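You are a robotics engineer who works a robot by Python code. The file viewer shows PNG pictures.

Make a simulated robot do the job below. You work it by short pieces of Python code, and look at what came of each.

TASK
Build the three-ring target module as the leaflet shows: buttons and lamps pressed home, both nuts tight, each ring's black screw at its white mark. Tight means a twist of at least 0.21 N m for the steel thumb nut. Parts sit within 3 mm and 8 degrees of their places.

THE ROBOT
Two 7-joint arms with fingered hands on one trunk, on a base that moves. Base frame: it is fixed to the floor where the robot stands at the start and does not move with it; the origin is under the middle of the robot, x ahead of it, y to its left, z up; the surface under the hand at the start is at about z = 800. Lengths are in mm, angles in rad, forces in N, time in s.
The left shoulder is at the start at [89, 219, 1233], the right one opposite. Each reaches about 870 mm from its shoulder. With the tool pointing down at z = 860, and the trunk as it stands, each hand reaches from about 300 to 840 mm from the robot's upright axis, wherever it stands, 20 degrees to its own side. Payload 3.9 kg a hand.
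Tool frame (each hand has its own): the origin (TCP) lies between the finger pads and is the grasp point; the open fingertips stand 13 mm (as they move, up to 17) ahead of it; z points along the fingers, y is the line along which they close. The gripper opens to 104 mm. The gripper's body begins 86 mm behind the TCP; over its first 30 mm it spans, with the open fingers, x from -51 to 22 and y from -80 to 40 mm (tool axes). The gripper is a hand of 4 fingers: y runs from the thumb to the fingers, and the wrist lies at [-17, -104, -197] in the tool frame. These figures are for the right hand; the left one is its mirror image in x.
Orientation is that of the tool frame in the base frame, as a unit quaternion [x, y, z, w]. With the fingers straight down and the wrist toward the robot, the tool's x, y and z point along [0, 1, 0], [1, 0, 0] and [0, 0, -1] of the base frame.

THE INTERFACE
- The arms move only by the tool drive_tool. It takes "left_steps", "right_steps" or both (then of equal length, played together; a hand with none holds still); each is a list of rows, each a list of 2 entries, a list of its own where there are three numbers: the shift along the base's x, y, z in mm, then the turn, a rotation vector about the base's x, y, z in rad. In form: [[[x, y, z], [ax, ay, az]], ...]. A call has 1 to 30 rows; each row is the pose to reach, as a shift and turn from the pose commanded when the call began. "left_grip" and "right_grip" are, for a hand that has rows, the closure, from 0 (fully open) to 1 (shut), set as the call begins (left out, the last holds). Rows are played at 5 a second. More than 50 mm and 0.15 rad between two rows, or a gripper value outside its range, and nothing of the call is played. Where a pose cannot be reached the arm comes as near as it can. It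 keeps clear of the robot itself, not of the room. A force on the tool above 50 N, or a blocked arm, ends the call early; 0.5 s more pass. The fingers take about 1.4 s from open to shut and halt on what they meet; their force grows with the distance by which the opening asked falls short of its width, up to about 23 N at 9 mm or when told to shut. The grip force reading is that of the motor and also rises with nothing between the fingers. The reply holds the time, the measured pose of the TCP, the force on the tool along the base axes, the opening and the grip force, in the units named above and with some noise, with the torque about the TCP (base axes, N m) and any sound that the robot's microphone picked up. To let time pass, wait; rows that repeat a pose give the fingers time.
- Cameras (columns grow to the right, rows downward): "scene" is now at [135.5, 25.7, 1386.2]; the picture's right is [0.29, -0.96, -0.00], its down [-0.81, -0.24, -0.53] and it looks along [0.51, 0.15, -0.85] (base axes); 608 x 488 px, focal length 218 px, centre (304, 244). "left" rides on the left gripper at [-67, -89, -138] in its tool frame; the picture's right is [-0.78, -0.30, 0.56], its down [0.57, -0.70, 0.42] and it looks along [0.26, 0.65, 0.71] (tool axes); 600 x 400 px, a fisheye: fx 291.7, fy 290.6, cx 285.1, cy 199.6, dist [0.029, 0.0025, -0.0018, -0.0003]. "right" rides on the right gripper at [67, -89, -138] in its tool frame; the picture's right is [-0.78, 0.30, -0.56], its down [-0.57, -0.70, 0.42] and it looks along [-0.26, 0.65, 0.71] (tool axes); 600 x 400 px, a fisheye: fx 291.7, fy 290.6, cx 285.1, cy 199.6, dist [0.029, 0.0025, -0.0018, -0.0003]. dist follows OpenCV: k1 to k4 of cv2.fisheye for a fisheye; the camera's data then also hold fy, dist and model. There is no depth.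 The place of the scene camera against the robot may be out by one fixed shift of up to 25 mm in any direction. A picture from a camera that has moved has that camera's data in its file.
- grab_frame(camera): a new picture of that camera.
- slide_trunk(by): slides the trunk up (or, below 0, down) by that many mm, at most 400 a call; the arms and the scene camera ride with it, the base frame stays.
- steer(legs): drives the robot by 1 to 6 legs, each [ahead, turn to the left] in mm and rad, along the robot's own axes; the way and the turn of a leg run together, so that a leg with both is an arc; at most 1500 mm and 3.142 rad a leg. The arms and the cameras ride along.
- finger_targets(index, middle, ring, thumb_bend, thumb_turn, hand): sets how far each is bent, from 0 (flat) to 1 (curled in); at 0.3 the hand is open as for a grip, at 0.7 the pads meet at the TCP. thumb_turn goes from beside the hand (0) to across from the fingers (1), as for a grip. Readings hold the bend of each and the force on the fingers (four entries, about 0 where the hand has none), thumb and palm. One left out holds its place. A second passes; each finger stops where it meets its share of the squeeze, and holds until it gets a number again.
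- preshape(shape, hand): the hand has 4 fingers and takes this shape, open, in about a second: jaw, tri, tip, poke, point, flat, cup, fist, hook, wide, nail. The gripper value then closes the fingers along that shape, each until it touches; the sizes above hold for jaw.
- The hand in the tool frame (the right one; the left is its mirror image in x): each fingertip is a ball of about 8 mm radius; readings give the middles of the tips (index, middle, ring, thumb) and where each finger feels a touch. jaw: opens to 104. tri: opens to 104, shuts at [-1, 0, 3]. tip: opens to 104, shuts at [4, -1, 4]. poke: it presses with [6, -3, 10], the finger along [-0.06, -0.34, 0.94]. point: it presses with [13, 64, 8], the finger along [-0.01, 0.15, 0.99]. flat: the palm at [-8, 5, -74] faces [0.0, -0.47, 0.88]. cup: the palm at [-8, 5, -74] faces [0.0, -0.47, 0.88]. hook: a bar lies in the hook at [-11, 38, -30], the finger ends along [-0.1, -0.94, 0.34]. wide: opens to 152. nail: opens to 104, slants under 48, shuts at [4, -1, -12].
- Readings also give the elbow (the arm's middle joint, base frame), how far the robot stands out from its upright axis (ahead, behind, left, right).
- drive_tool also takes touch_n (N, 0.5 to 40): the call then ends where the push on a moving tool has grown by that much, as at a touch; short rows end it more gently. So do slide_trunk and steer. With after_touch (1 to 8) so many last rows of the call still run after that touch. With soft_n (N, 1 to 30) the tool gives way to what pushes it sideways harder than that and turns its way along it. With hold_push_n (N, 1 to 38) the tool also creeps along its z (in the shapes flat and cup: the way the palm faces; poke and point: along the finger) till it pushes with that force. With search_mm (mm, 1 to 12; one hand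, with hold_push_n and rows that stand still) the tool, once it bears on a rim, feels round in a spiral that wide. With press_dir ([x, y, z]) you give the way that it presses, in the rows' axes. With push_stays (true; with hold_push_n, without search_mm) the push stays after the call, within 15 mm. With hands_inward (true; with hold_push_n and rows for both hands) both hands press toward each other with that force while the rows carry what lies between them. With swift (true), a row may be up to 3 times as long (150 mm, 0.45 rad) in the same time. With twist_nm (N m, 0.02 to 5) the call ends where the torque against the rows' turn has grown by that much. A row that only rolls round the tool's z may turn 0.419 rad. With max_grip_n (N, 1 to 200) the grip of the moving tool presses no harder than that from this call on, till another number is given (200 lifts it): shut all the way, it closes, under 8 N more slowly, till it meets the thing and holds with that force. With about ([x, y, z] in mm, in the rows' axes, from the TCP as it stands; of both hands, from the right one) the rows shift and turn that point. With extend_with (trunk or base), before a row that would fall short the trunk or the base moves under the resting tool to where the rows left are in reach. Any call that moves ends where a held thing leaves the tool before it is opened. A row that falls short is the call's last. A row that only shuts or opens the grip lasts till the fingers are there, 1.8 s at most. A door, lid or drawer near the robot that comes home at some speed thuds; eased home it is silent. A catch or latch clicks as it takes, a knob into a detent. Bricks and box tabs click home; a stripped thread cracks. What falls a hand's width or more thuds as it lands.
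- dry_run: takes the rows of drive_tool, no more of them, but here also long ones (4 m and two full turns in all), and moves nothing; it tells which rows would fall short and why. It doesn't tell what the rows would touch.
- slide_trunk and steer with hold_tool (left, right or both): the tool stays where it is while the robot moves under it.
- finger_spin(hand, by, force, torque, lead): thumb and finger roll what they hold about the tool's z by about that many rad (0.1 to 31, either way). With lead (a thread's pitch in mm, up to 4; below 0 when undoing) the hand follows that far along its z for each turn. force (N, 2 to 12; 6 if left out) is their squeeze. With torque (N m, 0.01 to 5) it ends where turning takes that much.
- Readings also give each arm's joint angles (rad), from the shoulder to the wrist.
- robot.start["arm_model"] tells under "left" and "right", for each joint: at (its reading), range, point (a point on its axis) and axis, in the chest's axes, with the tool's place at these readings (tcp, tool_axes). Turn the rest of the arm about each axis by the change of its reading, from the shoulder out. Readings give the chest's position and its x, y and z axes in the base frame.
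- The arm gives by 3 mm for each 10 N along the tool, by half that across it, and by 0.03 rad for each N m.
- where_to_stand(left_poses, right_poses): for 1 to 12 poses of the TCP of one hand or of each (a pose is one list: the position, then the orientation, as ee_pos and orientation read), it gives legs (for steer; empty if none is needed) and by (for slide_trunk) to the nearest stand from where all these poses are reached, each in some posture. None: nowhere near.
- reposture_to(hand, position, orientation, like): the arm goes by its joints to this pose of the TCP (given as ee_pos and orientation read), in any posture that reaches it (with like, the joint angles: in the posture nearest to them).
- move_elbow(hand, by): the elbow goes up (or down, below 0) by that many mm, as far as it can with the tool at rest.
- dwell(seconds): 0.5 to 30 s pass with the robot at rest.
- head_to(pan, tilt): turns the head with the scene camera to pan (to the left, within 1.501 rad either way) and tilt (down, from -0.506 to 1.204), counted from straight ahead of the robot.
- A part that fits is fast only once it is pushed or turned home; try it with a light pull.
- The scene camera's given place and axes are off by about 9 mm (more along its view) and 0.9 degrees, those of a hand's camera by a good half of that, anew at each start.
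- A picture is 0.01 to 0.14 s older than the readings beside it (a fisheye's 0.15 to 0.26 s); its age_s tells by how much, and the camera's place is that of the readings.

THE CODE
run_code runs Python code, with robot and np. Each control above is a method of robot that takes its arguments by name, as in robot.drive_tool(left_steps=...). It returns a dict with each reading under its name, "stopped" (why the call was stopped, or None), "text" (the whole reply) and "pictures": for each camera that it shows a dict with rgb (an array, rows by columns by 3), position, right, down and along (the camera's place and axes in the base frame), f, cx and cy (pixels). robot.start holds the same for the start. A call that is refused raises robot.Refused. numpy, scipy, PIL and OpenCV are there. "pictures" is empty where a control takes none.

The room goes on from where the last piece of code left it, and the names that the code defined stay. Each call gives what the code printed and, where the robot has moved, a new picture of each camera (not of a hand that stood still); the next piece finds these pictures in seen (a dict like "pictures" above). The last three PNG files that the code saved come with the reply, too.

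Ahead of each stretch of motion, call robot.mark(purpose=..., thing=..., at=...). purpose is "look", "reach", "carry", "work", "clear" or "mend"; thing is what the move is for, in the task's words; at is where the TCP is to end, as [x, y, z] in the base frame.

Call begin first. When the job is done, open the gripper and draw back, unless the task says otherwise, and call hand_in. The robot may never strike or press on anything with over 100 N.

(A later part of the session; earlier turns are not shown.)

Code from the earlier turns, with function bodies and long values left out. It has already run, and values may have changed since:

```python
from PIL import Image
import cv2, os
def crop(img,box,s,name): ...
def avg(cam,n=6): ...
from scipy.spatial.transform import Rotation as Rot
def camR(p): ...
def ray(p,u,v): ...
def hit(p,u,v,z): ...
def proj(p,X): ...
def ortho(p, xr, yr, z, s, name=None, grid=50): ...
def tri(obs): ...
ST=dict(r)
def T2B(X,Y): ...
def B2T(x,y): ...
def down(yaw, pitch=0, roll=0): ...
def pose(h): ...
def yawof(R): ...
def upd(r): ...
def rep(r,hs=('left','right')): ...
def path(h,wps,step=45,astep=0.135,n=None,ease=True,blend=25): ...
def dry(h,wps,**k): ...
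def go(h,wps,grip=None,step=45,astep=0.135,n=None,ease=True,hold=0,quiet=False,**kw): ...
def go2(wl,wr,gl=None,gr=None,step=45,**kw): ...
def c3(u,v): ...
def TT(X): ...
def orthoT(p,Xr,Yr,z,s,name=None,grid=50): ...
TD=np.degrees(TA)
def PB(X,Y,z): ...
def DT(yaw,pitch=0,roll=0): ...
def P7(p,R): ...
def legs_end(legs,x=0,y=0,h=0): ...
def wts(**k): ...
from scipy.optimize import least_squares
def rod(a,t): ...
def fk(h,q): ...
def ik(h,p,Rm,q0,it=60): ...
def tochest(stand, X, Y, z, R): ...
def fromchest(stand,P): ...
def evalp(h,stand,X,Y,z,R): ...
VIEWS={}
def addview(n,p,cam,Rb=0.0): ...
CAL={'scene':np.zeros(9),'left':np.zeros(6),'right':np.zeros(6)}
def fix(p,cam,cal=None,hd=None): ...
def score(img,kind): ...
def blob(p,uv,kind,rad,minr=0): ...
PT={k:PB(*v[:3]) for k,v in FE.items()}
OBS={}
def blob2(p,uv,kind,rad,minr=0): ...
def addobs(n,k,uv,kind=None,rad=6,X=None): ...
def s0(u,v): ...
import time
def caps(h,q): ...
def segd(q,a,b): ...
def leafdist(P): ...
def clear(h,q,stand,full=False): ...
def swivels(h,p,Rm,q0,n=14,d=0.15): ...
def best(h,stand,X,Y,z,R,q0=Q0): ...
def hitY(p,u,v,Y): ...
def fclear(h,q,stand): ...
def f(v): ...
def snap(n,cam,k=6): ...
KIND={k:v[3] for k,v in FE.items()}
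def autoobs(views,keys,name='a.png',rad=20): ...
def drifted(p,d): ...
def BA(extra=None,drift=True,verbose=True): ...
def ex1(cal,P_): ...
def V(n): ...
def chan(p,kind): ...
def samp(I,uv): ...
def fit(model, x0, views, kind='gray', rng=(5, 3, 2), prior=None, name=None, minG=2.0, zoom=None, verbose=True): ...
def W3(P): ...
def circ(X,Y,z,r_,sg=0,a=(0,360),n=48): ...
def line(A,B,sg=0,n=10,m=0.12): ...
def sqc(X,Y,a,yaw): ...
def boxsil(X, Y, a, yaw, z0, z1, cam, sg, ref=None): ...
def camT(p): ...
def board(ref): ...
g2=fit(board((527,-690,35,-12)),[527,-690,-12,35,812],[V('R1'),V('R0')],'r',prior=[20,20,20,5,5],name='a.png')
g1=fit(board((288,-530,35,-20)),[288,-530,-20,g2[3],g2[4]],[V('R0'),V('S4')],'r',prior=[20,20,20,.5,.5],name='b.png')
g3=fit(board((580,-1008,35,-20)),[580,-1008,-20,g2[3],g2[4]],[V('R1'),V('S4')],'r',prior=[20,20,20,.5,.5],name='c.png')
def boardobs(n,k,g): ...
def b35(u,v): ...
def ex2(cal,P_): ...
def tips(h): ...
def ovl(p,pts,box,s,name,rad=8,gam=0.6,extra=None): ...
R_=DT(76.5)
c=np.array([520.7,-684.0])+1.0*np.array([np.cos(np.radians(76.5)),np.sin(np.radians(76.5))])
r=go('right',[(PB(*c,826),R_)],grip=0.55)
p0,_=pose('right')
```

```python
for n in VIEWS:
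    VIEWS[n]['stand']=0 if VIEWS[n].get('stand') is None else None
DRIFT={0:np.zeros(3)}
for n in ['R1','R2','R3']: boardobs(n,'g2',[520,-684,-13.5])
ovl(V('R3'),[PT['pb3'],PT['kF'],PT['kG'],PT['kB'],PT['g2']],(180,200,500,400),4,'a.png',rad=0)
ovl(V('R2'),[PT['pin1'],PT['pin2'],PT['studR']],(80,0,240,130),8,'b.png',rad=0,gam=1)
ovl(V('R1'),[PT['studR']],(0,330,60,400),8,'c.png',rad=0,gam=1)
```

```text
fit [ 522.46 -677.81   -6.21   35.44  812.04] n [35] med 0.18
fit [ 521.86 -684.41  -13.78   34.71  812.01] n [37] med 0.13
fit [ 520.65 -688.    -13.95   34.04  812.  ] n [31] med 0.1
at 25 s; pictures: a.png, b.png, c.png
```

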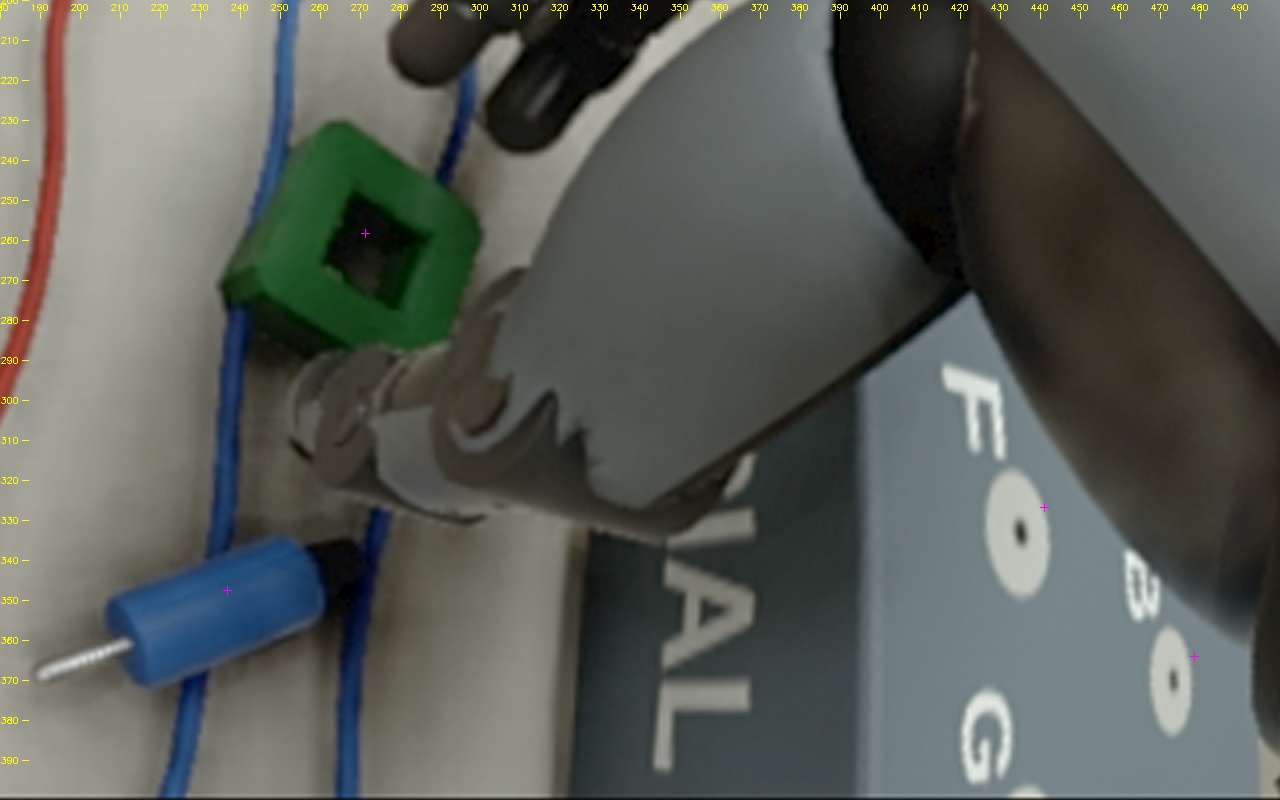

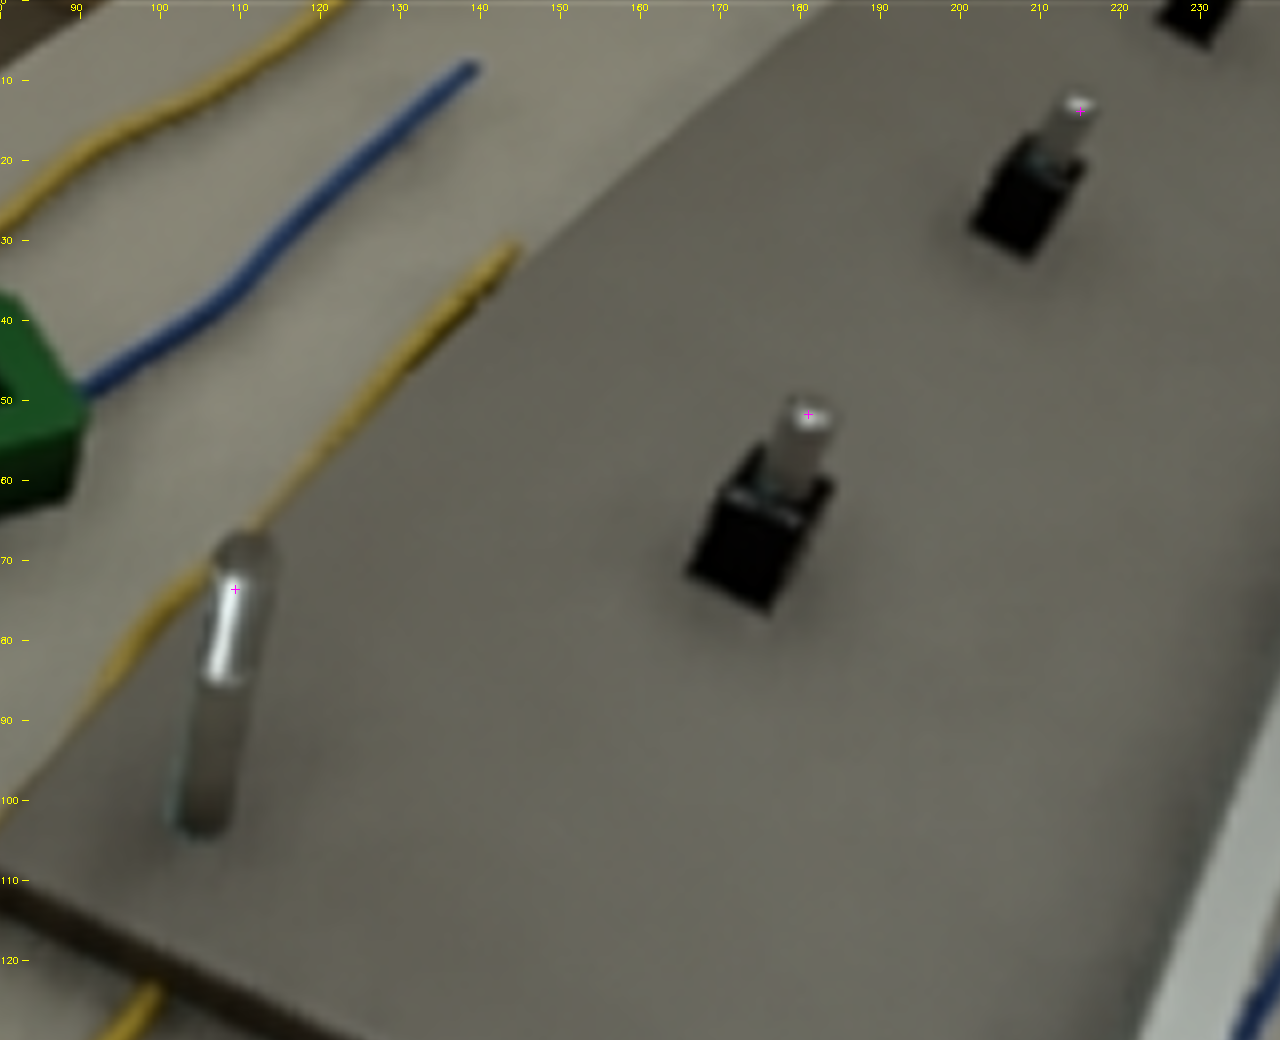

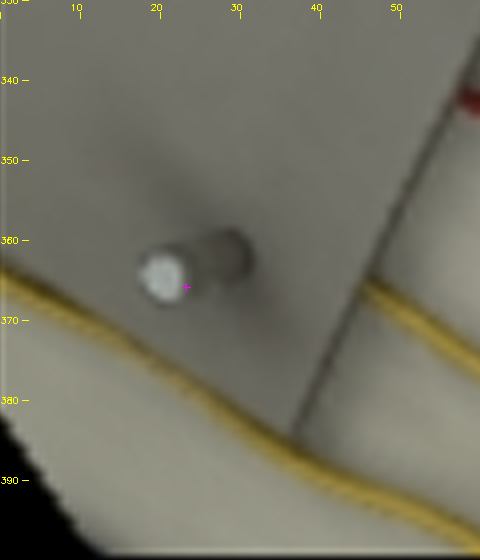

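```python
q=robot.grab_frame(camera='right')['pictures']['right']; print(q['age_s'],q['position'],VIEWS['R3']['p']['position'],VIEWS['R3']['p']['age_s'],seen['right']['position'])
def shift(a,b,box):
    f=lambda i:i[box[1]:box[3],box[0]:box[2]].mean(2).astype(np.float32); return cv2.phaseCorrelate(f(a),f(b),cv2.createHanningWindow((box[2]-box[0],box[3]-box[1]),cv2.CV_32F))
print(shift(q['rgb'],VIEWS['R3']['p']['rgb'],(100,80,240,400)))
print(shift(r['pictures']['right']['rgb'],q['rgb'],(100,80,240,400)) if 'right' in r['pictures'] else None)
r=upd(robot.dwell(seconds=0.5)); rep(r,('right',))
q2=robot.grab_frame(camera='right')['pictures']['right']; print(q2['position'],shift(q['rgb'],q2['rgb'],(100,80,240,400)))
```

```text
0.246 [ 624.2 -608.5  962.7] [ 624.2 -608.5  962.7] 0.246 [ 624.2 -608.5  962.7]
((0.012312955763150057, -0.009443958886180326), 0.9676452732748455)
None
t 25.7 stopped: None
  right [ 686.7 -516.8  823.9] yaw 92.2 z [-0.002 -0.    -1.   ] F [0.2, 0.3, 1.0] T [-0.02, -0.02, 0.0] gap 46.5 gf 0.1 [0.0, 0.0, 0.0, 0.0, 0.0, 0.0]
[ 624.2 -608.5  962.9] ((1.5707109349883268, -0.15669358907240394), 0.7856831623448266)
at 26 s; pictures: scene
```

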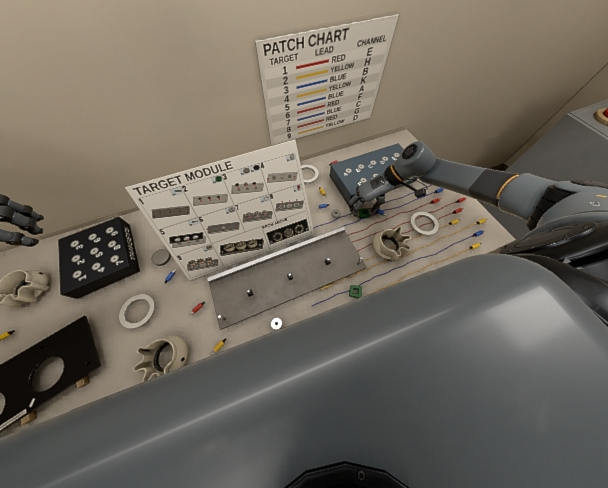

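```python
snap('R3','right'); snap('S6','scene'); VIEWS['R3']['stand']=None; VIEWS['S6']['stand']=None
print(shift(VIEWS['S4']['p']['rgb'],VIEWS['S6']['p']['rgb'],(60,200,340,340)),VIEWS['S4']['p']['along']-VIEWS['S6']['p']['along']); del VIEWS['S6']
STALE={'L1','L2','R2'}
for n in ['R1','R3']:
    p=V(n); c0=proj(p,PB(521,-686,806)); x=fit(board((521,-686,34.3,-13.6)),[521,-686,-13.6,34.3,812],[p],'r',rng=(8,5,3,2),prior=[20,20,20,1,.3]); OBS[(n,'g2')]=proj(p,PB(x[0],x[1],806))
addobs('R3','pb3',(236,353),'blue',36); addobs('R3','kF',(436,333),'dark',5); addobs('R3','kB',(474,370),'dark',4)
OBS[('R2','studR')]=np.array([110.8,69.5]); 
SLK={}
def slack(p,s):
    if s is None: return p
    q=dict(p); Rr=Rot.from_rotvec(s[3:]); q.update(position=p['position']+s[:3],right=Rr.apply(p['right']),down=Rr.apply(p['down']),along=Rr.apply(p['along'])); return q
def BA(extra=None,verbose=True,dsig=(2,2,.003)):
    keys=[k for k in PT if sum(1 for (n,kk) in OBS if kk==k)>=2]
    ob=[(n,k) for (n,k) in OBS if k in keys]; views=sorted({n for n,k in ob}); sts=sorted(DRIFT); m0=21+3*len(sts); m=m0+6*len(views)
    def unpack(x):
        return {'scene':x[:9],'left':x[9:15],'right':x[15:21]},{s:x[21+3*i:24+3*i] for i,s in enumerate(sts)},{k:x[m+3*i:m+3+3*i] for i,k in enumerate(keys)},{n:x[m0+6*i:m0+6+6*i] for i,n in enumerate(views)}
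    sig=np.r_[[6,6,12],[.012]*3,[15]*3,[3.5,3.5,5],[.007]*3,[3.5,3.5,5],[.007]*3,list(dsig)*len(sts),np.concatenate([[3]*3+[.008]*3 if n in STALE else [.3]*3+[.0008]*3 for n in views])]
    KS={n:[k for (mm,k) in ob if mm==n] for n in views}; UV={n:np.array([OBS[(n,k)] for k in KS[n]]) for n in views}
    def err(x,n):
        cal,D,P_,S=x; p=slack(drifted(fix(VIEWS[n]['p'],VIEWS[n]['cam'],cal,VIEWS[n]['hd']),D.get(VIEWS[n].get('stand'))),S[n])
        return proj(p,np.array([P_[k] for k in KS[n]]))-UV[n]
    def res(x):
        u=unpack(x); out=[err(u,n).ravel()/0.4 for n in views]+[x[:m]/sig]
        if extra: out.append(np.array(extra(u[0],u[2]),float))
        return np.concatenate(out)
    x0=np.r_[CAL['scene'],CAL['left'],CAL['right'],np.concatenate([DRIFT[s] for s in sts]),np.concatenate([SLK.get(n,np.zeros(6)) for n in views]),np.concatenate([PT[k] for k in keys])]
    s=least_squares(res,x0,loss='soft_l1',x_scale=np.r_[sig,np.full(3*len(keys),5.)],max_nfev=25)
    u=unpack(s.x)
    for D,nw in zip((CAL,DRIFT,PT,SLK),u): D.update({k:v.copy() for k,v in nw.items()})
    for n in views:
        e=err(u,n)
        if verbose: print(n,'rms %.2f'%np.sqrt((e**2).sum(1).mean()),{k:v.round(1).tolist() for k,v in zip(KS[n],e) if np.linalg.norm(v)>1.2},SLK[n] if n in STALE else '',end='; ')
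    sd=np.sqrt(np.diag(np.linalg.inv(s.jac.T@s.jac)))[:m]; print('\ncost',s.cost)
    for c,sl in (('scene',slice(0,9)),('left',slice(9,15)),('right',slice(15,21))): print(c,CAL[c],'+-',sd[sl])
    print(DRIFT)
def V(n): v=VIEWS[n]; return slack(drifted(fix(v['p'],v['cam'],hd=v['hd']),DRIFT.get(v.get('stand'))),SLK.get(n) if n in STALE else None)
t0=time.time(); BA(ex2); print(time.time()-t0)
for k in ['pb3','pin0','pin1','pin2','studL','studR','g1','g2','g3']: print(k,TT(PT[k]))
```

```text
((-0.010432297403582425, 0.15805351796319655), 0.9817258708730892) [0. 0. 0.]
fit [ 521.27 -686.41  -13.83   34.6   812.03] n [40] med 0.09
fit [ 522.34 -687.18  -13.93   34.47  811.97] n [34] med 0.15
L0 rms 0.23 {} ; L1 rms 0.19 {} [ 0.213  0.238  1.734 -0.006 -0.004  0.008]; L2 rms 0.25 {} [ 0.142 -0.604  1.822 -0.    -0.009 -0.   ]; L3 rms 0.23 {} ; R0 rms 0.25 {} ; R1 rms 0.25 {} ; R2 rms 0.30 {} [ 1.723 -0.614 -0.027 -0.004  0.007 -0.007]; R3 rms 0.14 {} ; S0 rms 0.25 {} ; S1 rms 0.19 {} ; S3 rms 0.24 {} ; S4 rms 0.17 {} ; 
cost 28.651735679727636
scene [ -4.436  -0.185 -27.795   0.002   0.002   0.001  -2.835   5.596 -14.653] +- [1.172 3.323 3.593 0.002 0.002 0.002 1.584 1.536 5.639]
left [-1.783  3.597 -7.375 -0.008 -0.008 -0.001] +- [2.475 2.258 3.215 0.003 0.004 0.003]
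right [ 0.833  1.155  2.232 -0.003  0.001 -0.01 ] +- [2.181 1.871 2.729 0.003 0.003 0.002]
{0: array([-0.216,  0.642,  0.   ])}
8.757708549499512
pb3 [ 507.5 -744.8  808.9]
pin0 [ 395.9 -234.4  843.9]
pin1 [ 396.7 -359.6  844. ]
pin2 [ 397.9 -484.6  843.8]
studL [ 355.4 -147.4  857.5]
studR [ 359.4 -572.8  857.6]
g1 [ 284.5 -523.8  808.7]
g2 [ 521.1 -686.4  808.9]
g3 [  575.4 -1008.5   808.5]
at 26 s; pictures: none, as the robot has not moved
```

```python
R_=DT(76.2)
r=go('right',[(PB(521.3,-685.6,818),R_),(PB(521.3,-685.6,808),R_)],step=3,ease=False,touch_n=2)
print(TT(pose('right')[0]))
```

```text
t 27.5 stopped: stopped in row 6 (right hand): the force on the tool changed by as much as was asked; the commanded pose now lies on the row's line, as far along as the tool got
  right [ 688.6 -518.9  812.3] yaw 91.8 z [ 0.006 -0.002 -1.   ] F [0.3, 0.5, 0.7] T [-0.01, 0.04, -0.02] gap 46.3 gf 0.0 [0.1, 0.0, 0.1, 0.0, 0.1, 0.0]
  >> right joints allow a turn about the tool's z of: [0.873, -6.283] | stopped in row 6 (right hand): the force on the tool changed by as much as was asked; the commanded pose now lies on the row's line, as far along as the tool got
[ 521.8 -686.4  812.3]
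at 27 s; pictures: scene, right
```

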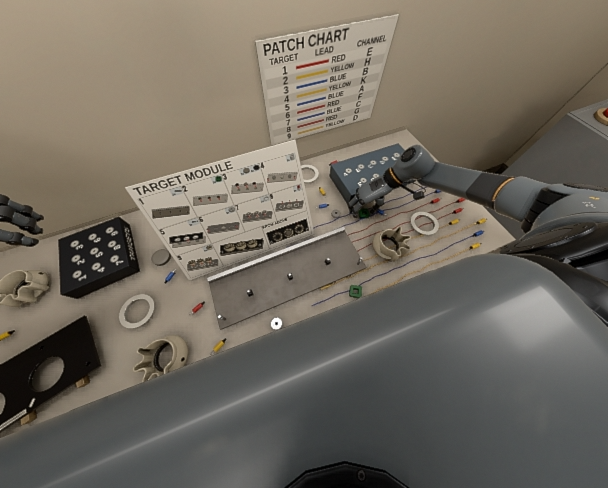

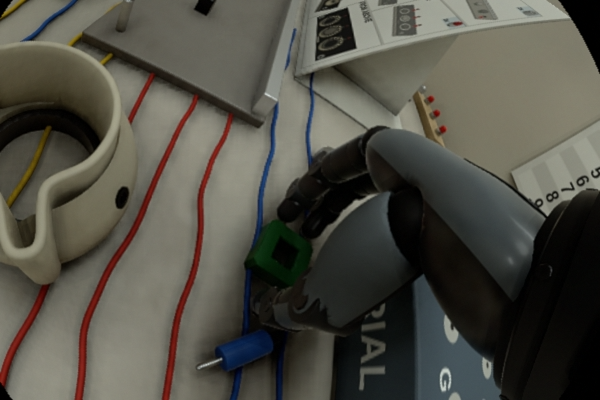

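```python
def grip(h,g,n=1,dz=0,**kw):
    r=upd(robot.drive_tool(**{h+'_steps':[[[0,0,dz],[0,0,0]]]*n,h+'_grip':g},**kw)); rep(r,(h,)); print('  tips',ST[h+'_fingertips']); return r
r=grip('right',1.0,n=1,dz=0.6,max_grip_n=12)
r=upd(robot.dwell(seconds=0.5)) if ST['right_finger_force']<6 else r
snap('R4','right')
def ex3(cal,P_): return np.r_[ex2(cal,P_),[(P_[k][2]-806)/0.4 for k in('g1','g2','g3')]]
BA(ex3,verbose=False)
for k in ['pb3','pin0','pin1','pin2','studL','studR','g1','g2','g3']: print(k,TT(PT[k]))
p=V('R4'); x=fit(board((521,-686,34.3,-13.6)),[521,-686,-13.6,34.3,812],[p],'r',rng=(6,4,3,2),prior=[20,20,20,1,.3],name='a.png')
p0,R0_=pose('right'); print(R0_.inv().apply(PB(x[0],x[1],806)-p0),yawof(R0_)-TD)
```

```text
t 28.2 stopped: None
  right [ 688.6 -517.   814.8] yaw 91.8 z [ 0.006 -0.002 -1.   ] F [0.8, 1.0, 0.1] T [0.01, 0.0, 0.04] gap 33.4 gf 0.1 [0.3, 0.2, 0.0, 0.0, 0.6, 0.0]
  >> right joints allow a turn about the tool's z of: [0.873, -6.283]
  tips [[9.4, 22.4, 4.2], [-10.8, 23.3, 3.8], [-30.2, -6.8, -53.7], [0.1, -25.6, 4.2]]

cost 28.977383388648683
scene [ -4.42   -0.165 -27.734   0.002   0.002   0.001  -2.755   5.675 -17.313] +- [1.172 3.329 3.607 0.002 0.002 0.002 1.573 1.536 4.425]
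left [-0.551  4.755 -5.304 -0.008 -0.007 -0.001] +- [1.719 1.681 1.629 0.003 0.003 0.003]
right [-0.554  2.239  4.185 -0.003  0.001 -0.01 ] +- [1.065 1.202 0.881 0.003 0.003 0.002]
{0: array([-0.215,  0.644,  0.   ])}
pb3 [ 507.5 -744.8  806.2]
pin0 [ 396.  -234.3  841.2]
pin1 [ 396.8 -359.5  841.3]
pin2 [ 397.9 -484.5  841.1]
studL [ 355.4 -147.3  854.8]
studR [ 359.4 -572.8  854.9]
g1 [ 284.5 -523.7  806. ]
g2 [ 521.1 -686.4  806.1]
g3 [  575.3 -1008.2   806. ]
fit [ 521.03 -686.27   -9.64   36.27  812.04] n [27] med 0.25
[ 1.01  -1.85   8.798] 76.07661097848407
at 29 s; pictures: scene, right, a.png
```

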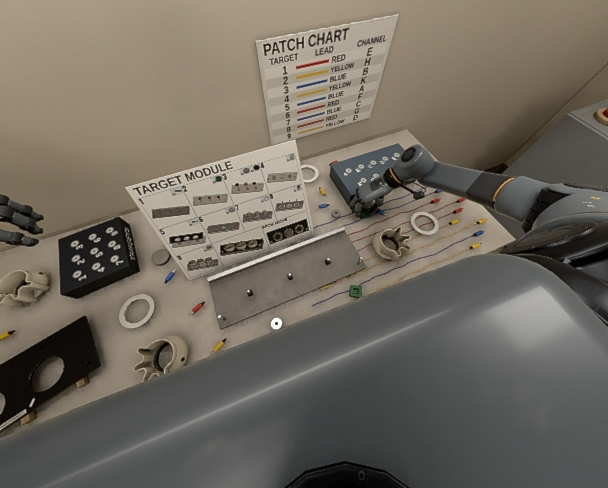

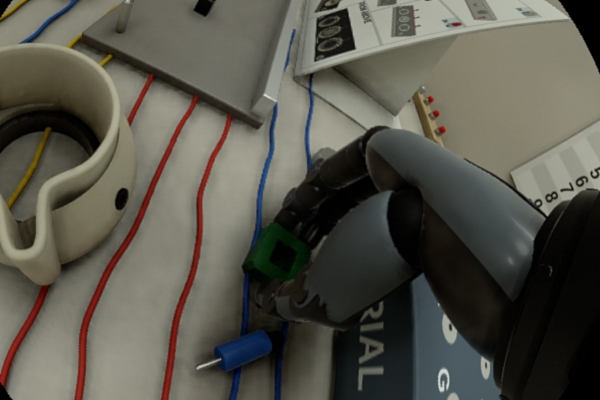

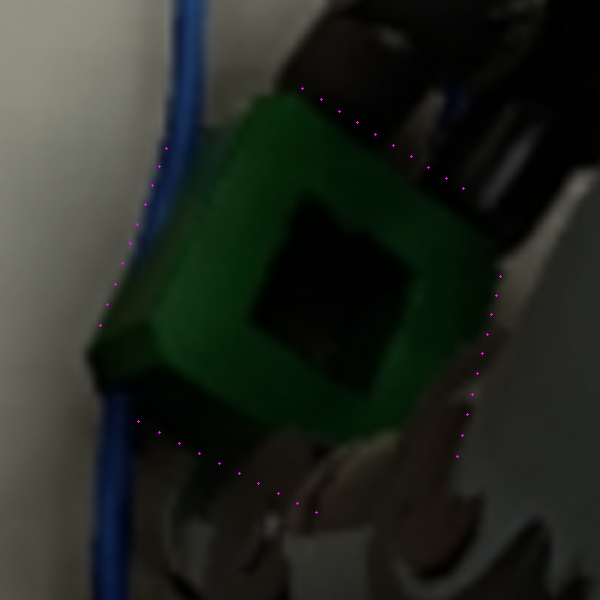

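```python
rep(r,('right',)); print(ST['right_fingertips'])
def boardtop(x,p):
    X,Y,yaw,a,z=x; c=sqc(X,Y,a,yaw); return [line([*c[i],z],[*c[(i+1)%4],z],1,m=0.15) for i in range(4)]
xh=fit(boardtop,[521.1,-686.4,-13.7,15,812],[V('R3')],'green',prior=[5,5,5,3,.01],name='a.png',minG=0.7,rng=(3,2))
xh2=fit(boardtop,[521.1,-686.4,-13.7,xh[3],812],[V('R4')],'green',prior=[5,5,5,1,.01],name='b.png',minG=0.7,rng=(3,2))
```

```text
t 28.7 stopped: None
  right [ 688.7 -517.1  814.8] yaw 91.8 z [ 0.006 -0.002 -1.   ] F [0.2, 0.0, 0.3] T [-0.01, -0.04, -0.03] gap 30.4 gf 12.1 [3.8, 3.1, 0.1, 0.0, 7.0, 0.0]
[[9.0, 21.6, 4.1], [-11.4, 22.4, 3.7], [-29.3, -6.0, -56.0], [-0.1, -23.8, 3.2]]
fit [ 520.94 -686.65  -13.49   14.81  812.  ] n [40] med 0.2
fit [ 520.28 -687.87  -15.89   15.08  812.  ] n [40] med 0.26
at 29 s; pictures: a.png, b.png
```

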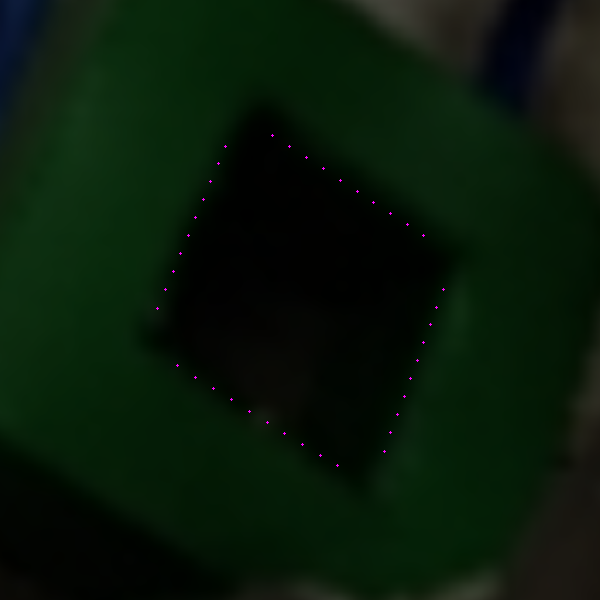

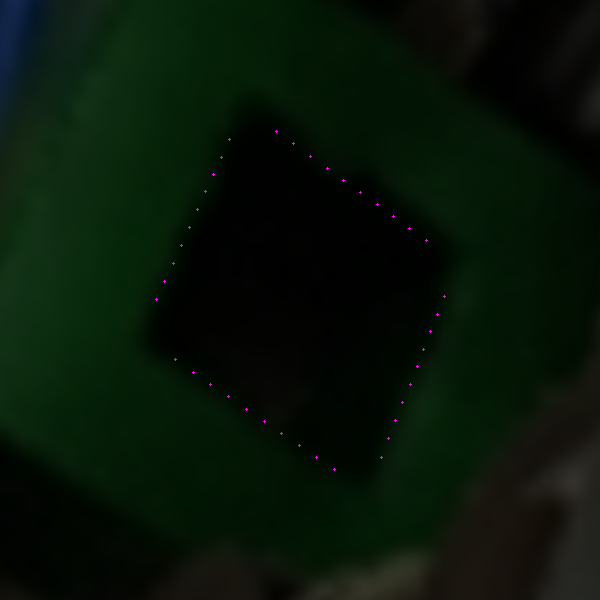

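```python
p0,R0_=pose('right'); off=R0_.inv().apply(PB(xh2[0],xh2[1],812)-p0); print(off)
R_=DT(92.4); tgt=PB(396,-234.3,868)-R_.apply([off[0],off[1],0])
w=[(p0+[0,0,30],None),(PB(470,-620,905),DT(82)),(PB(410,-450,905),DT(88)),(tgt+[0,0,25],R_),(tgt,R_)]
r=dry('right',w)
if 'every row is in reach' in r['text']:
    robot.mark(purpose='carry',thing='green board 1',at=PB(396,-234,822).round().tolist())
    r=go('right',w,hold=2)
    snap('R5','right')
    ovl(V('R5'),[PT['pin0']],(200,200,330,330),8,'a.png',rad=0)
```

```text
[ 1.31  -3.596  2.8  ]
right 14 rows: every row is in reach
right fingertips at the last pose, as now bent (base frame): [[429.0, -96.0, 863.0], [448.0, -90.0, 863.0], [476.0, -112.0, 923.0], [452.0, -137.0, 864.0]]
t 32.2 stopped: None
  right [ 442.  -113.8  867. ] yaw 108.1 z [-0.004 -0.001 -1.   ] F [-0.1, -0.8, -0.3] T [-0.01, -0.02, 0.01] gap 28.0 gf 11.3 [6.2, 4.9, 0.0, 0.0, 11.3, 0.0]
  >> right joints allow a turn about the tool's z of: [0.698, -6.283]
at 32 s; pictures: scene, right, a.png
```

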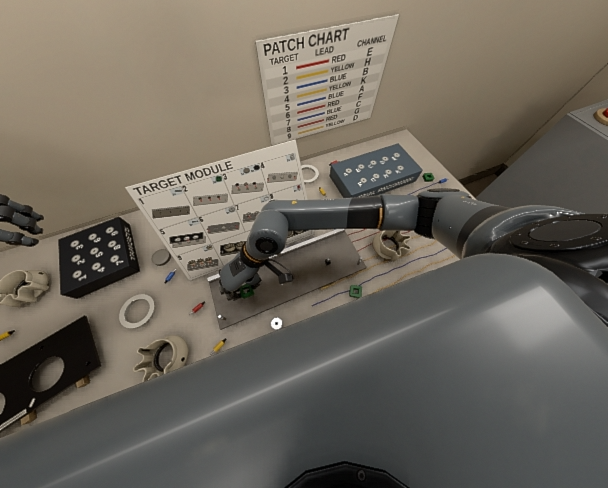

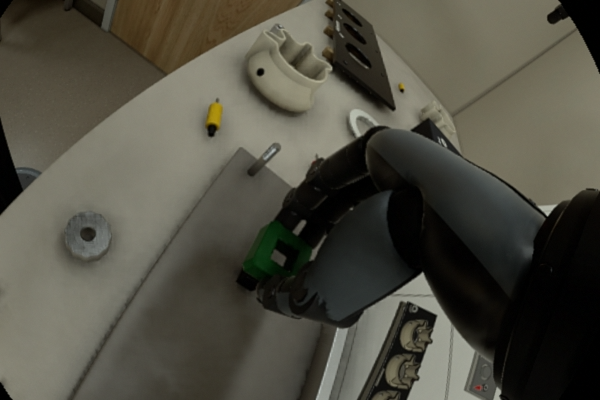

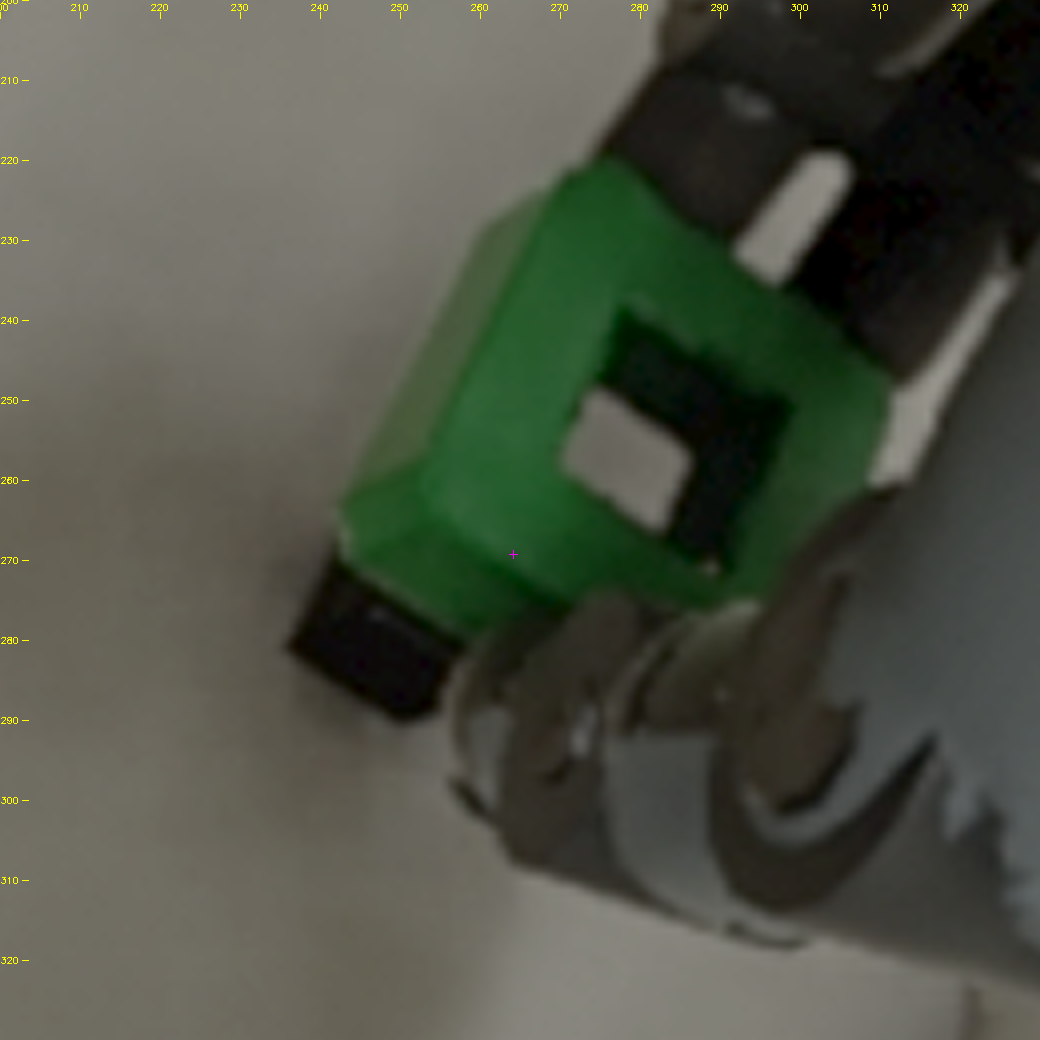

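```python
print(ST['right_fingertips'])
def postm(ref):
    def m(x,p):
        X,Y,yaw,a,z0,z1=x; cam=camT(p); out=boxsil(X,Y,a,yaw,z0,z1,cam,1,ref)
        cr=sqc(*ref); c=sqc(X,Y,a,yaw); fr=[np.array([(cr[(i+1)%4]-cr[i])[1],-(cr[(i+1)%4]-cr[i])[0]])@(cam[:2]-(cr[i]+cr[(i+1)%4])/2)>0 for i in range(4)]
        out=[o for o,f_ in zip(out,fr) if f_]
        for i in range(4):
            if fr[i] and not fr[i-1]: out.append(line([*c[i],z1],[*c[i],z0],1))
            if fr[i-1] and not fr[i]: out.append(line([*c[i],z0],[*c[i],z1],1))
        return out
    return m
xp=fit(postm((397.9,-484.5,12,0.45)),[397.9,-484.5,0.45,12,806,826],[V('R2'),V('R0')],'gray',prior=[3,3,.3,3,3,5],name='a.png',rng=(4,3,2))
def linesP(segs,Rm,t): return [(Rm.apply(np.array(A)+np.linspace(m0,m1,10)[:,None]*(np.array(B,float)-A))+t,np.tile(Rm.apply((np.array(B,float)-A)/np.linalg.norm(np.array(B,float)-A)),(10,1)),sg) for A,B,sg,m0,m1 in segs]
def inhand(h,segs_fn,Ppose=None):
    p0,R0_=Ppose or pose(h)
    def m(x,p): return segs_fn(R0_*Rot.from_rotvec(np.radians(x[3:6])),p0+R0_.apply(x[:3]),x)
    return m
A_=17.1;H_=7.45
bsegs=[([-H_,-H_,0],[H_,-H_,0],0,.15,.85),([H_,-H_,0],[H_,H_,0],0,.15,.85),([H_,H_,0],[-H_,H_,0],0,.15,.85),([-H_,H_,0],[-H_,-H_,0],0,.15,.85),([A_,A_,0],[-A_,A_,0],0,.15,.85),([-A_,A_,0],[-A_,-A_,0],0,.15,.45),([A_,-A_,12],[A_,A_,12],0,.15,.85),([A_,-A_,12],[-A_,-A_,12],0,.12,.42)]
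xb=fit(inhand('right',lambda Rm,t,x:linesP(bsegs,Rm,t)),[1,-3,2,0,0,1],[V('R5')],'green',prior=[5,5,2,5,5,5],name='b.png',rng=(5,3,2),minG=1)
```

```text
[[9.0, 21.6, 4.1], [-10.1, 20.8, 3.9], [-29.7, -3.7, -64.4], [1.6, -24.0, 2.5]]
fit [ 397.5  -484.38    0.57   13.15  811.23  826.01] n [40, 40] med 0.11
fit [ 0.59 -2.74  0.95 -0.68  0.17  1.26] n [77] med 0.34
at 32 s; pictures: a.png, b.png
```

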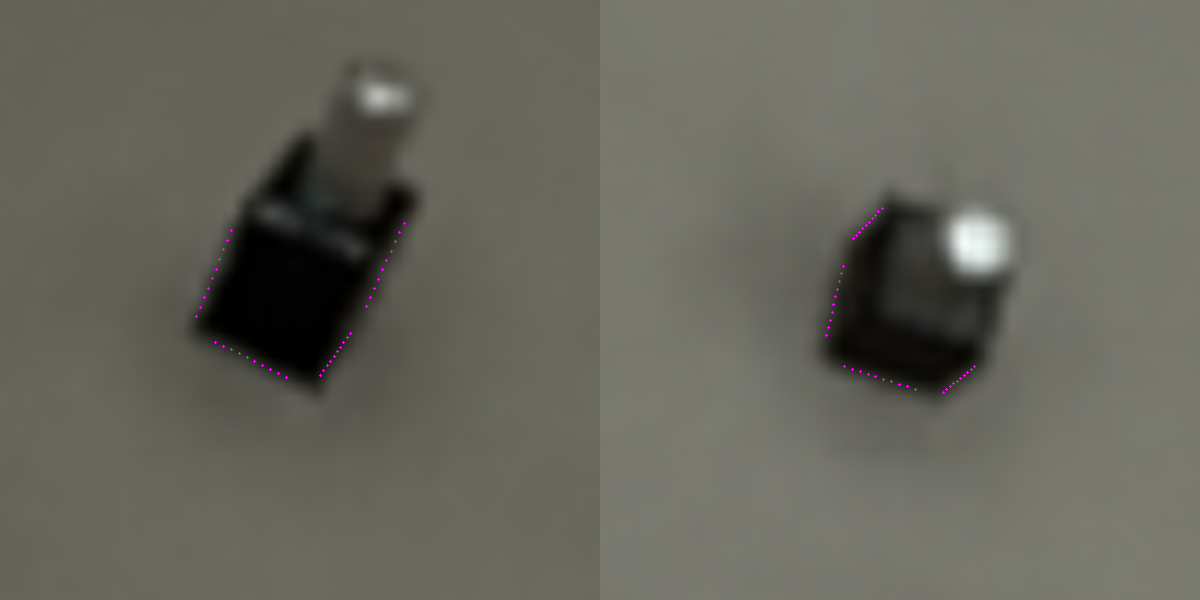

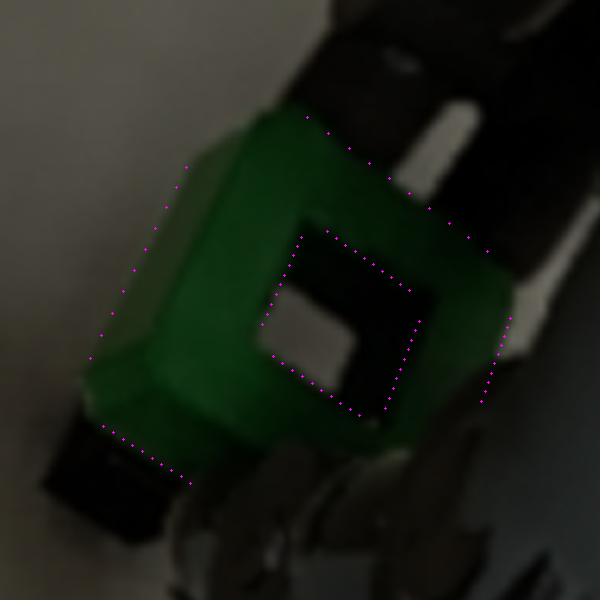

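```python
def postvis(x,p):
    X,Y,yaw,a,z0=x; c=sqc(X,Y,a,yaw)   # c0:(+,+) c1:(-,+) c2:(-,-) c3:(+,-)
    return [line([*c[2],z0],[*c[3],z0],1,m=.15),line([*c[2],z0+10],[*c[2],z0],1,m=.15),line([*c[3],z0],[*c[3],z0+6],1,m=.15)]
def postvis(x,p):
    X,Y,yaw,a,z0=x; c=sqc(X,Y,a,yaw)
    return [line([*c[2],z0],[*c[3],z0],1,m=.15),line([*c[1],z0],[*c[2],z0],1,m=.15),line([*c[3],z0],[*c[3],z0+8],1,m=.15)]
x=fit(postvis,[396,-234.3,0.45,13,811],[V('R5')],'gray',prior=[3,3,.3,.2,.3],name='a.png',rng=(4,3,2),minG=1,zoom=10)
```

```text
fit [ 397.94 -233.04    0.49   13.73  811.02] n [30] med 0.08
at 32 s; pictures: a.png
```

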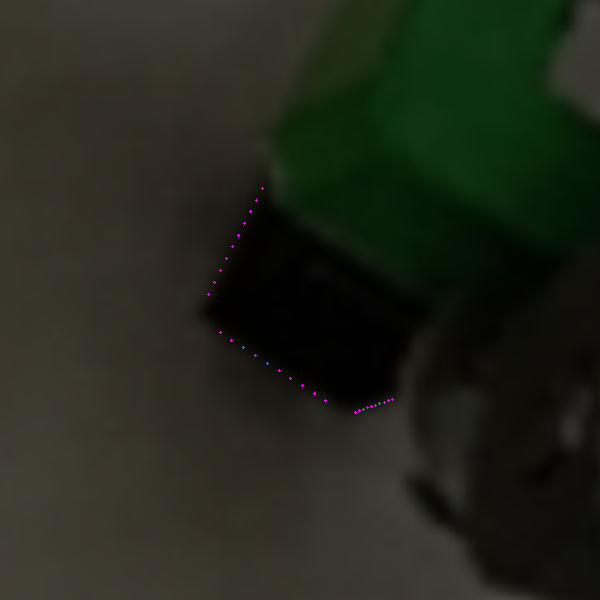

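```python
def tcp_for(X,Y,z,R,off): 
    p=PB(X,Y,z)-R.apply([off[0],off[1],0]); p[2]=z; return p
R_=DT(90.45+1.26)
r=go('right',[(tcp_for(397,-233.7,858,R_,xb),R_),(tcp_for(397,-233.7,848,R_,xb),R_)],step=8,ease=False,hold=2)
snap('R6','right'); p0,R0_=pose('right'); print(TT(p0+R0_.apply(xb[:3])))
ovl(V('R6'),[PB(397,-233.7,841.5),p0+R0_.apply(xb[:3])],(220,200,330,310),8,'a.png',rad=0)
```

```text
t 33.3 stopped: None
  right [ 446.1 -113.7  846.3] yaw 107.6 z [ 0.004 -0.001 -1.   ] F [0.1, -0.6, -0.4] T [0.02, 0.0, 0.01] gap 28.0 gf 11.9 [6.4, 5.3, 0.0, 0.0, 11.6, 0.0]
  >> right joints allow a turn about the tool's z of: [0.698, -6.283]
[ 398.  -233.3  845.4]
at 33 s; pictures: scene, right, a.png
```

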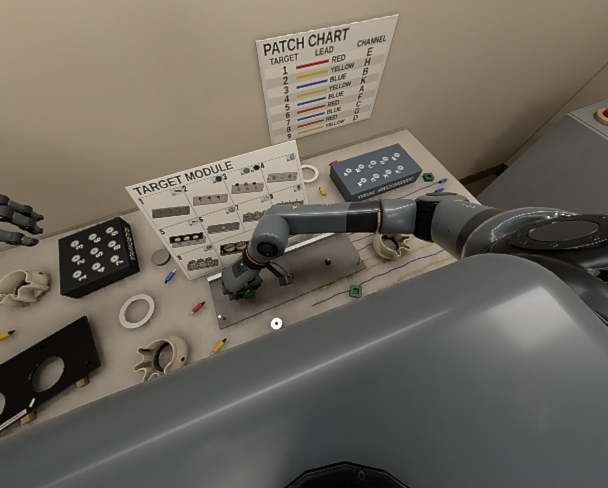

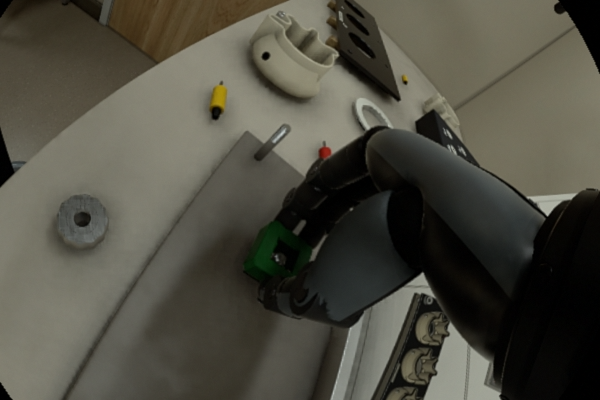

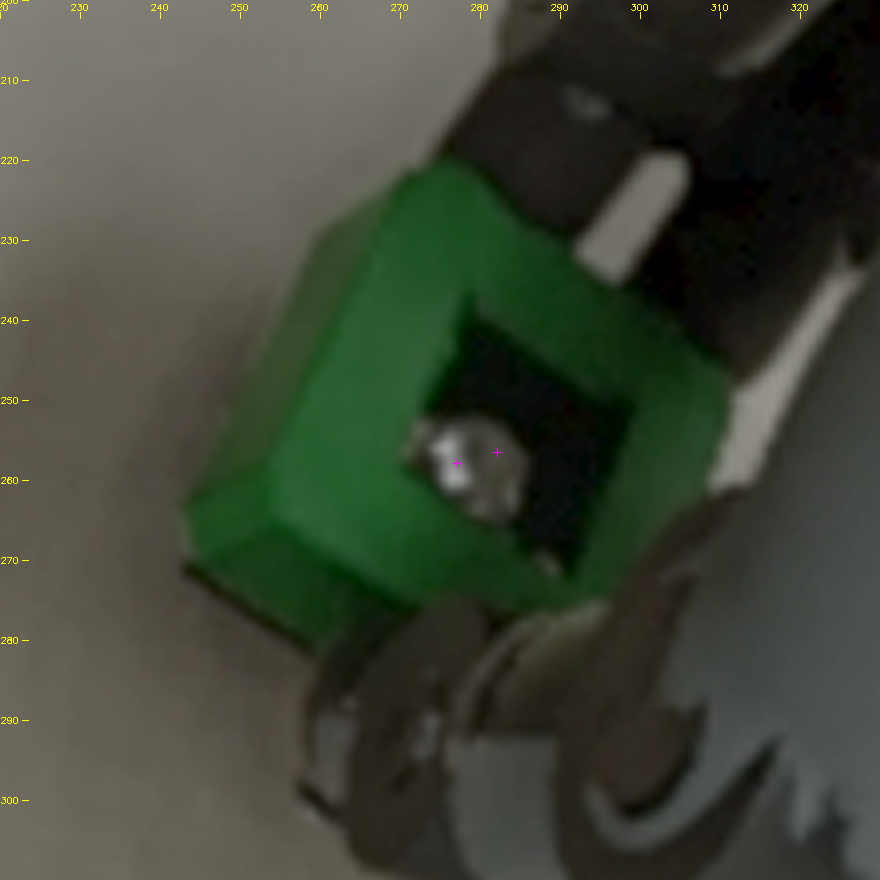

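```python
p0,R0_=pose('right')
r=go('right',[(np.r_[p0[:2]+T2B(-0.2,-0.4),820],None)],step=3,ease=False,touch_n=4)
print(TT(pose('right')[0]))
```

```text
t 35.7 stopped: stopped in row 9 (right hand): the force on the tool changed by as much as was asked; the commanded pose now lies on the row's line, as far along as the tool got
  right [ 445.7 -115.8  825.8] yaw 107.6 z [ 0.004  0.001 -1.   ] F [-1.8, 1.0, 0.8] T [0.01, 0.02, 0.0] gap 28.2 gf 11.4 [6.7, 5.5, 0.0, 0.1, 11.5, 0.0]
  >> right joints allow a turn about the tool's z of: [0.698, -5.585] | stopped in row 9 (right hand): the force on the tool changed by as much as was asked; the commanded pose now lies on the row's line, as far along as the tool got
[ 397.5 -232.5  825.8]
at 36 s; pictures: scene, right
```

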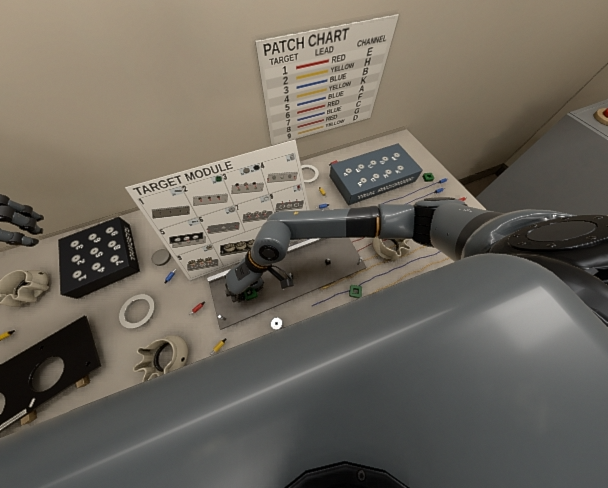

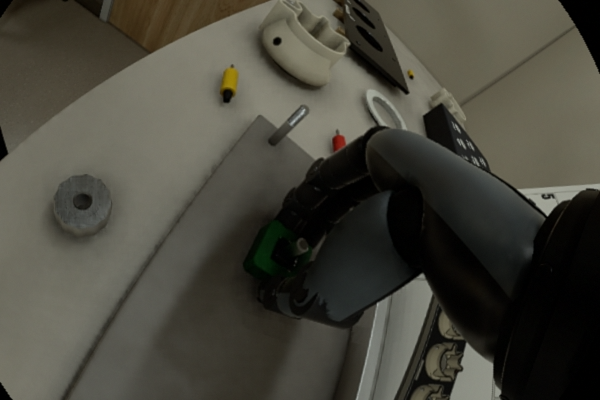

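```python
robot.mark(purpose='clear',thing='green board 1',at=PB(397,-233,880).round().tolist())
r=grip('right',0.55)
p0,R0_=pose('right'); R_=DT(58.1); g=tcp_for(284.5,-523.7,813.5,R_,[0,-1.5])
w=[(p0+[0,0,50],None),(PB(350,-380,895),DT(75)),(g+[0,0,50],R_),(g+[0,0,14],R_)]
r=dry('right',w)
if 'every row is in reach' in r['text']:
    robot.mark(purpose='reach',thing='green board 2',at=g.round().tolist())
    r=go('right',w,hold=2); snap('R7','right')
    x=fit(boardtop,[284.5,-523.7,-31.9,14.8,812],[V('R7')],'green',prior=[5,5,5,.3,.01],name='a.png',minG=0.7,rng=(4,3,2),zoom=6)
    print(TT(pose('right')[0]),TT(g))
    snap('S7','scene'); crop(VIEWS['S7']['p']['rgb'],(200,240,400,340),6,'b.png')
```

```text
t 37.1 stopped: None
  right [ 447.9 -115.   824.2] yaw 107.6 z [ 0.004  0.001 -1.   ] F [-0.5, -0.3, -1.3] T [0.02, -0.01, 0.02] gap 46.8 gf 0.1 [0.1, 0.1, 0.0, 0.0, 0.0, 0.1]
  >> right joints allow a turn about the tool's z of: [0.698, -5.585]
  tips [[9.8, 31.6, 3.5], [-11.6, 31.1, 4.9], [-30.6, -6.7, -54.6], [0.0, -32.5, 3.0]]
right 11 rows: every row is in reach
right fingertips at the last pose, as now bent (base frame): [[416.0, -393.0, 825.0], [436.0, -399.0, 825.0], [444.0, -441.0, 884.0], [407.0, -457.0, 826.0]]
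t 40.1 stopped: None
  right [ 417.  -424.5  828.3] yaw 73.8 z [ 0.     0.002 -1.   ] F [0.0, -0.7, -0.2] T [0.0, -0.02, 0.0] gap 46.8 gf 0.0 [0.1, 0.0, 0.0, 0.0, 0.0, 0.1]
  >> right joints allow a turn about the tool's z of: [2.967, -4.887]
fit [ 284.23 -522.47  -32.79   14.74  812.  ] n [40] med 0.22
[ 286.1 -521.8  828.3] [ 285.3 -522.4  813.5]
at 40 s; pictures: scene, right, a.png, b.png
```

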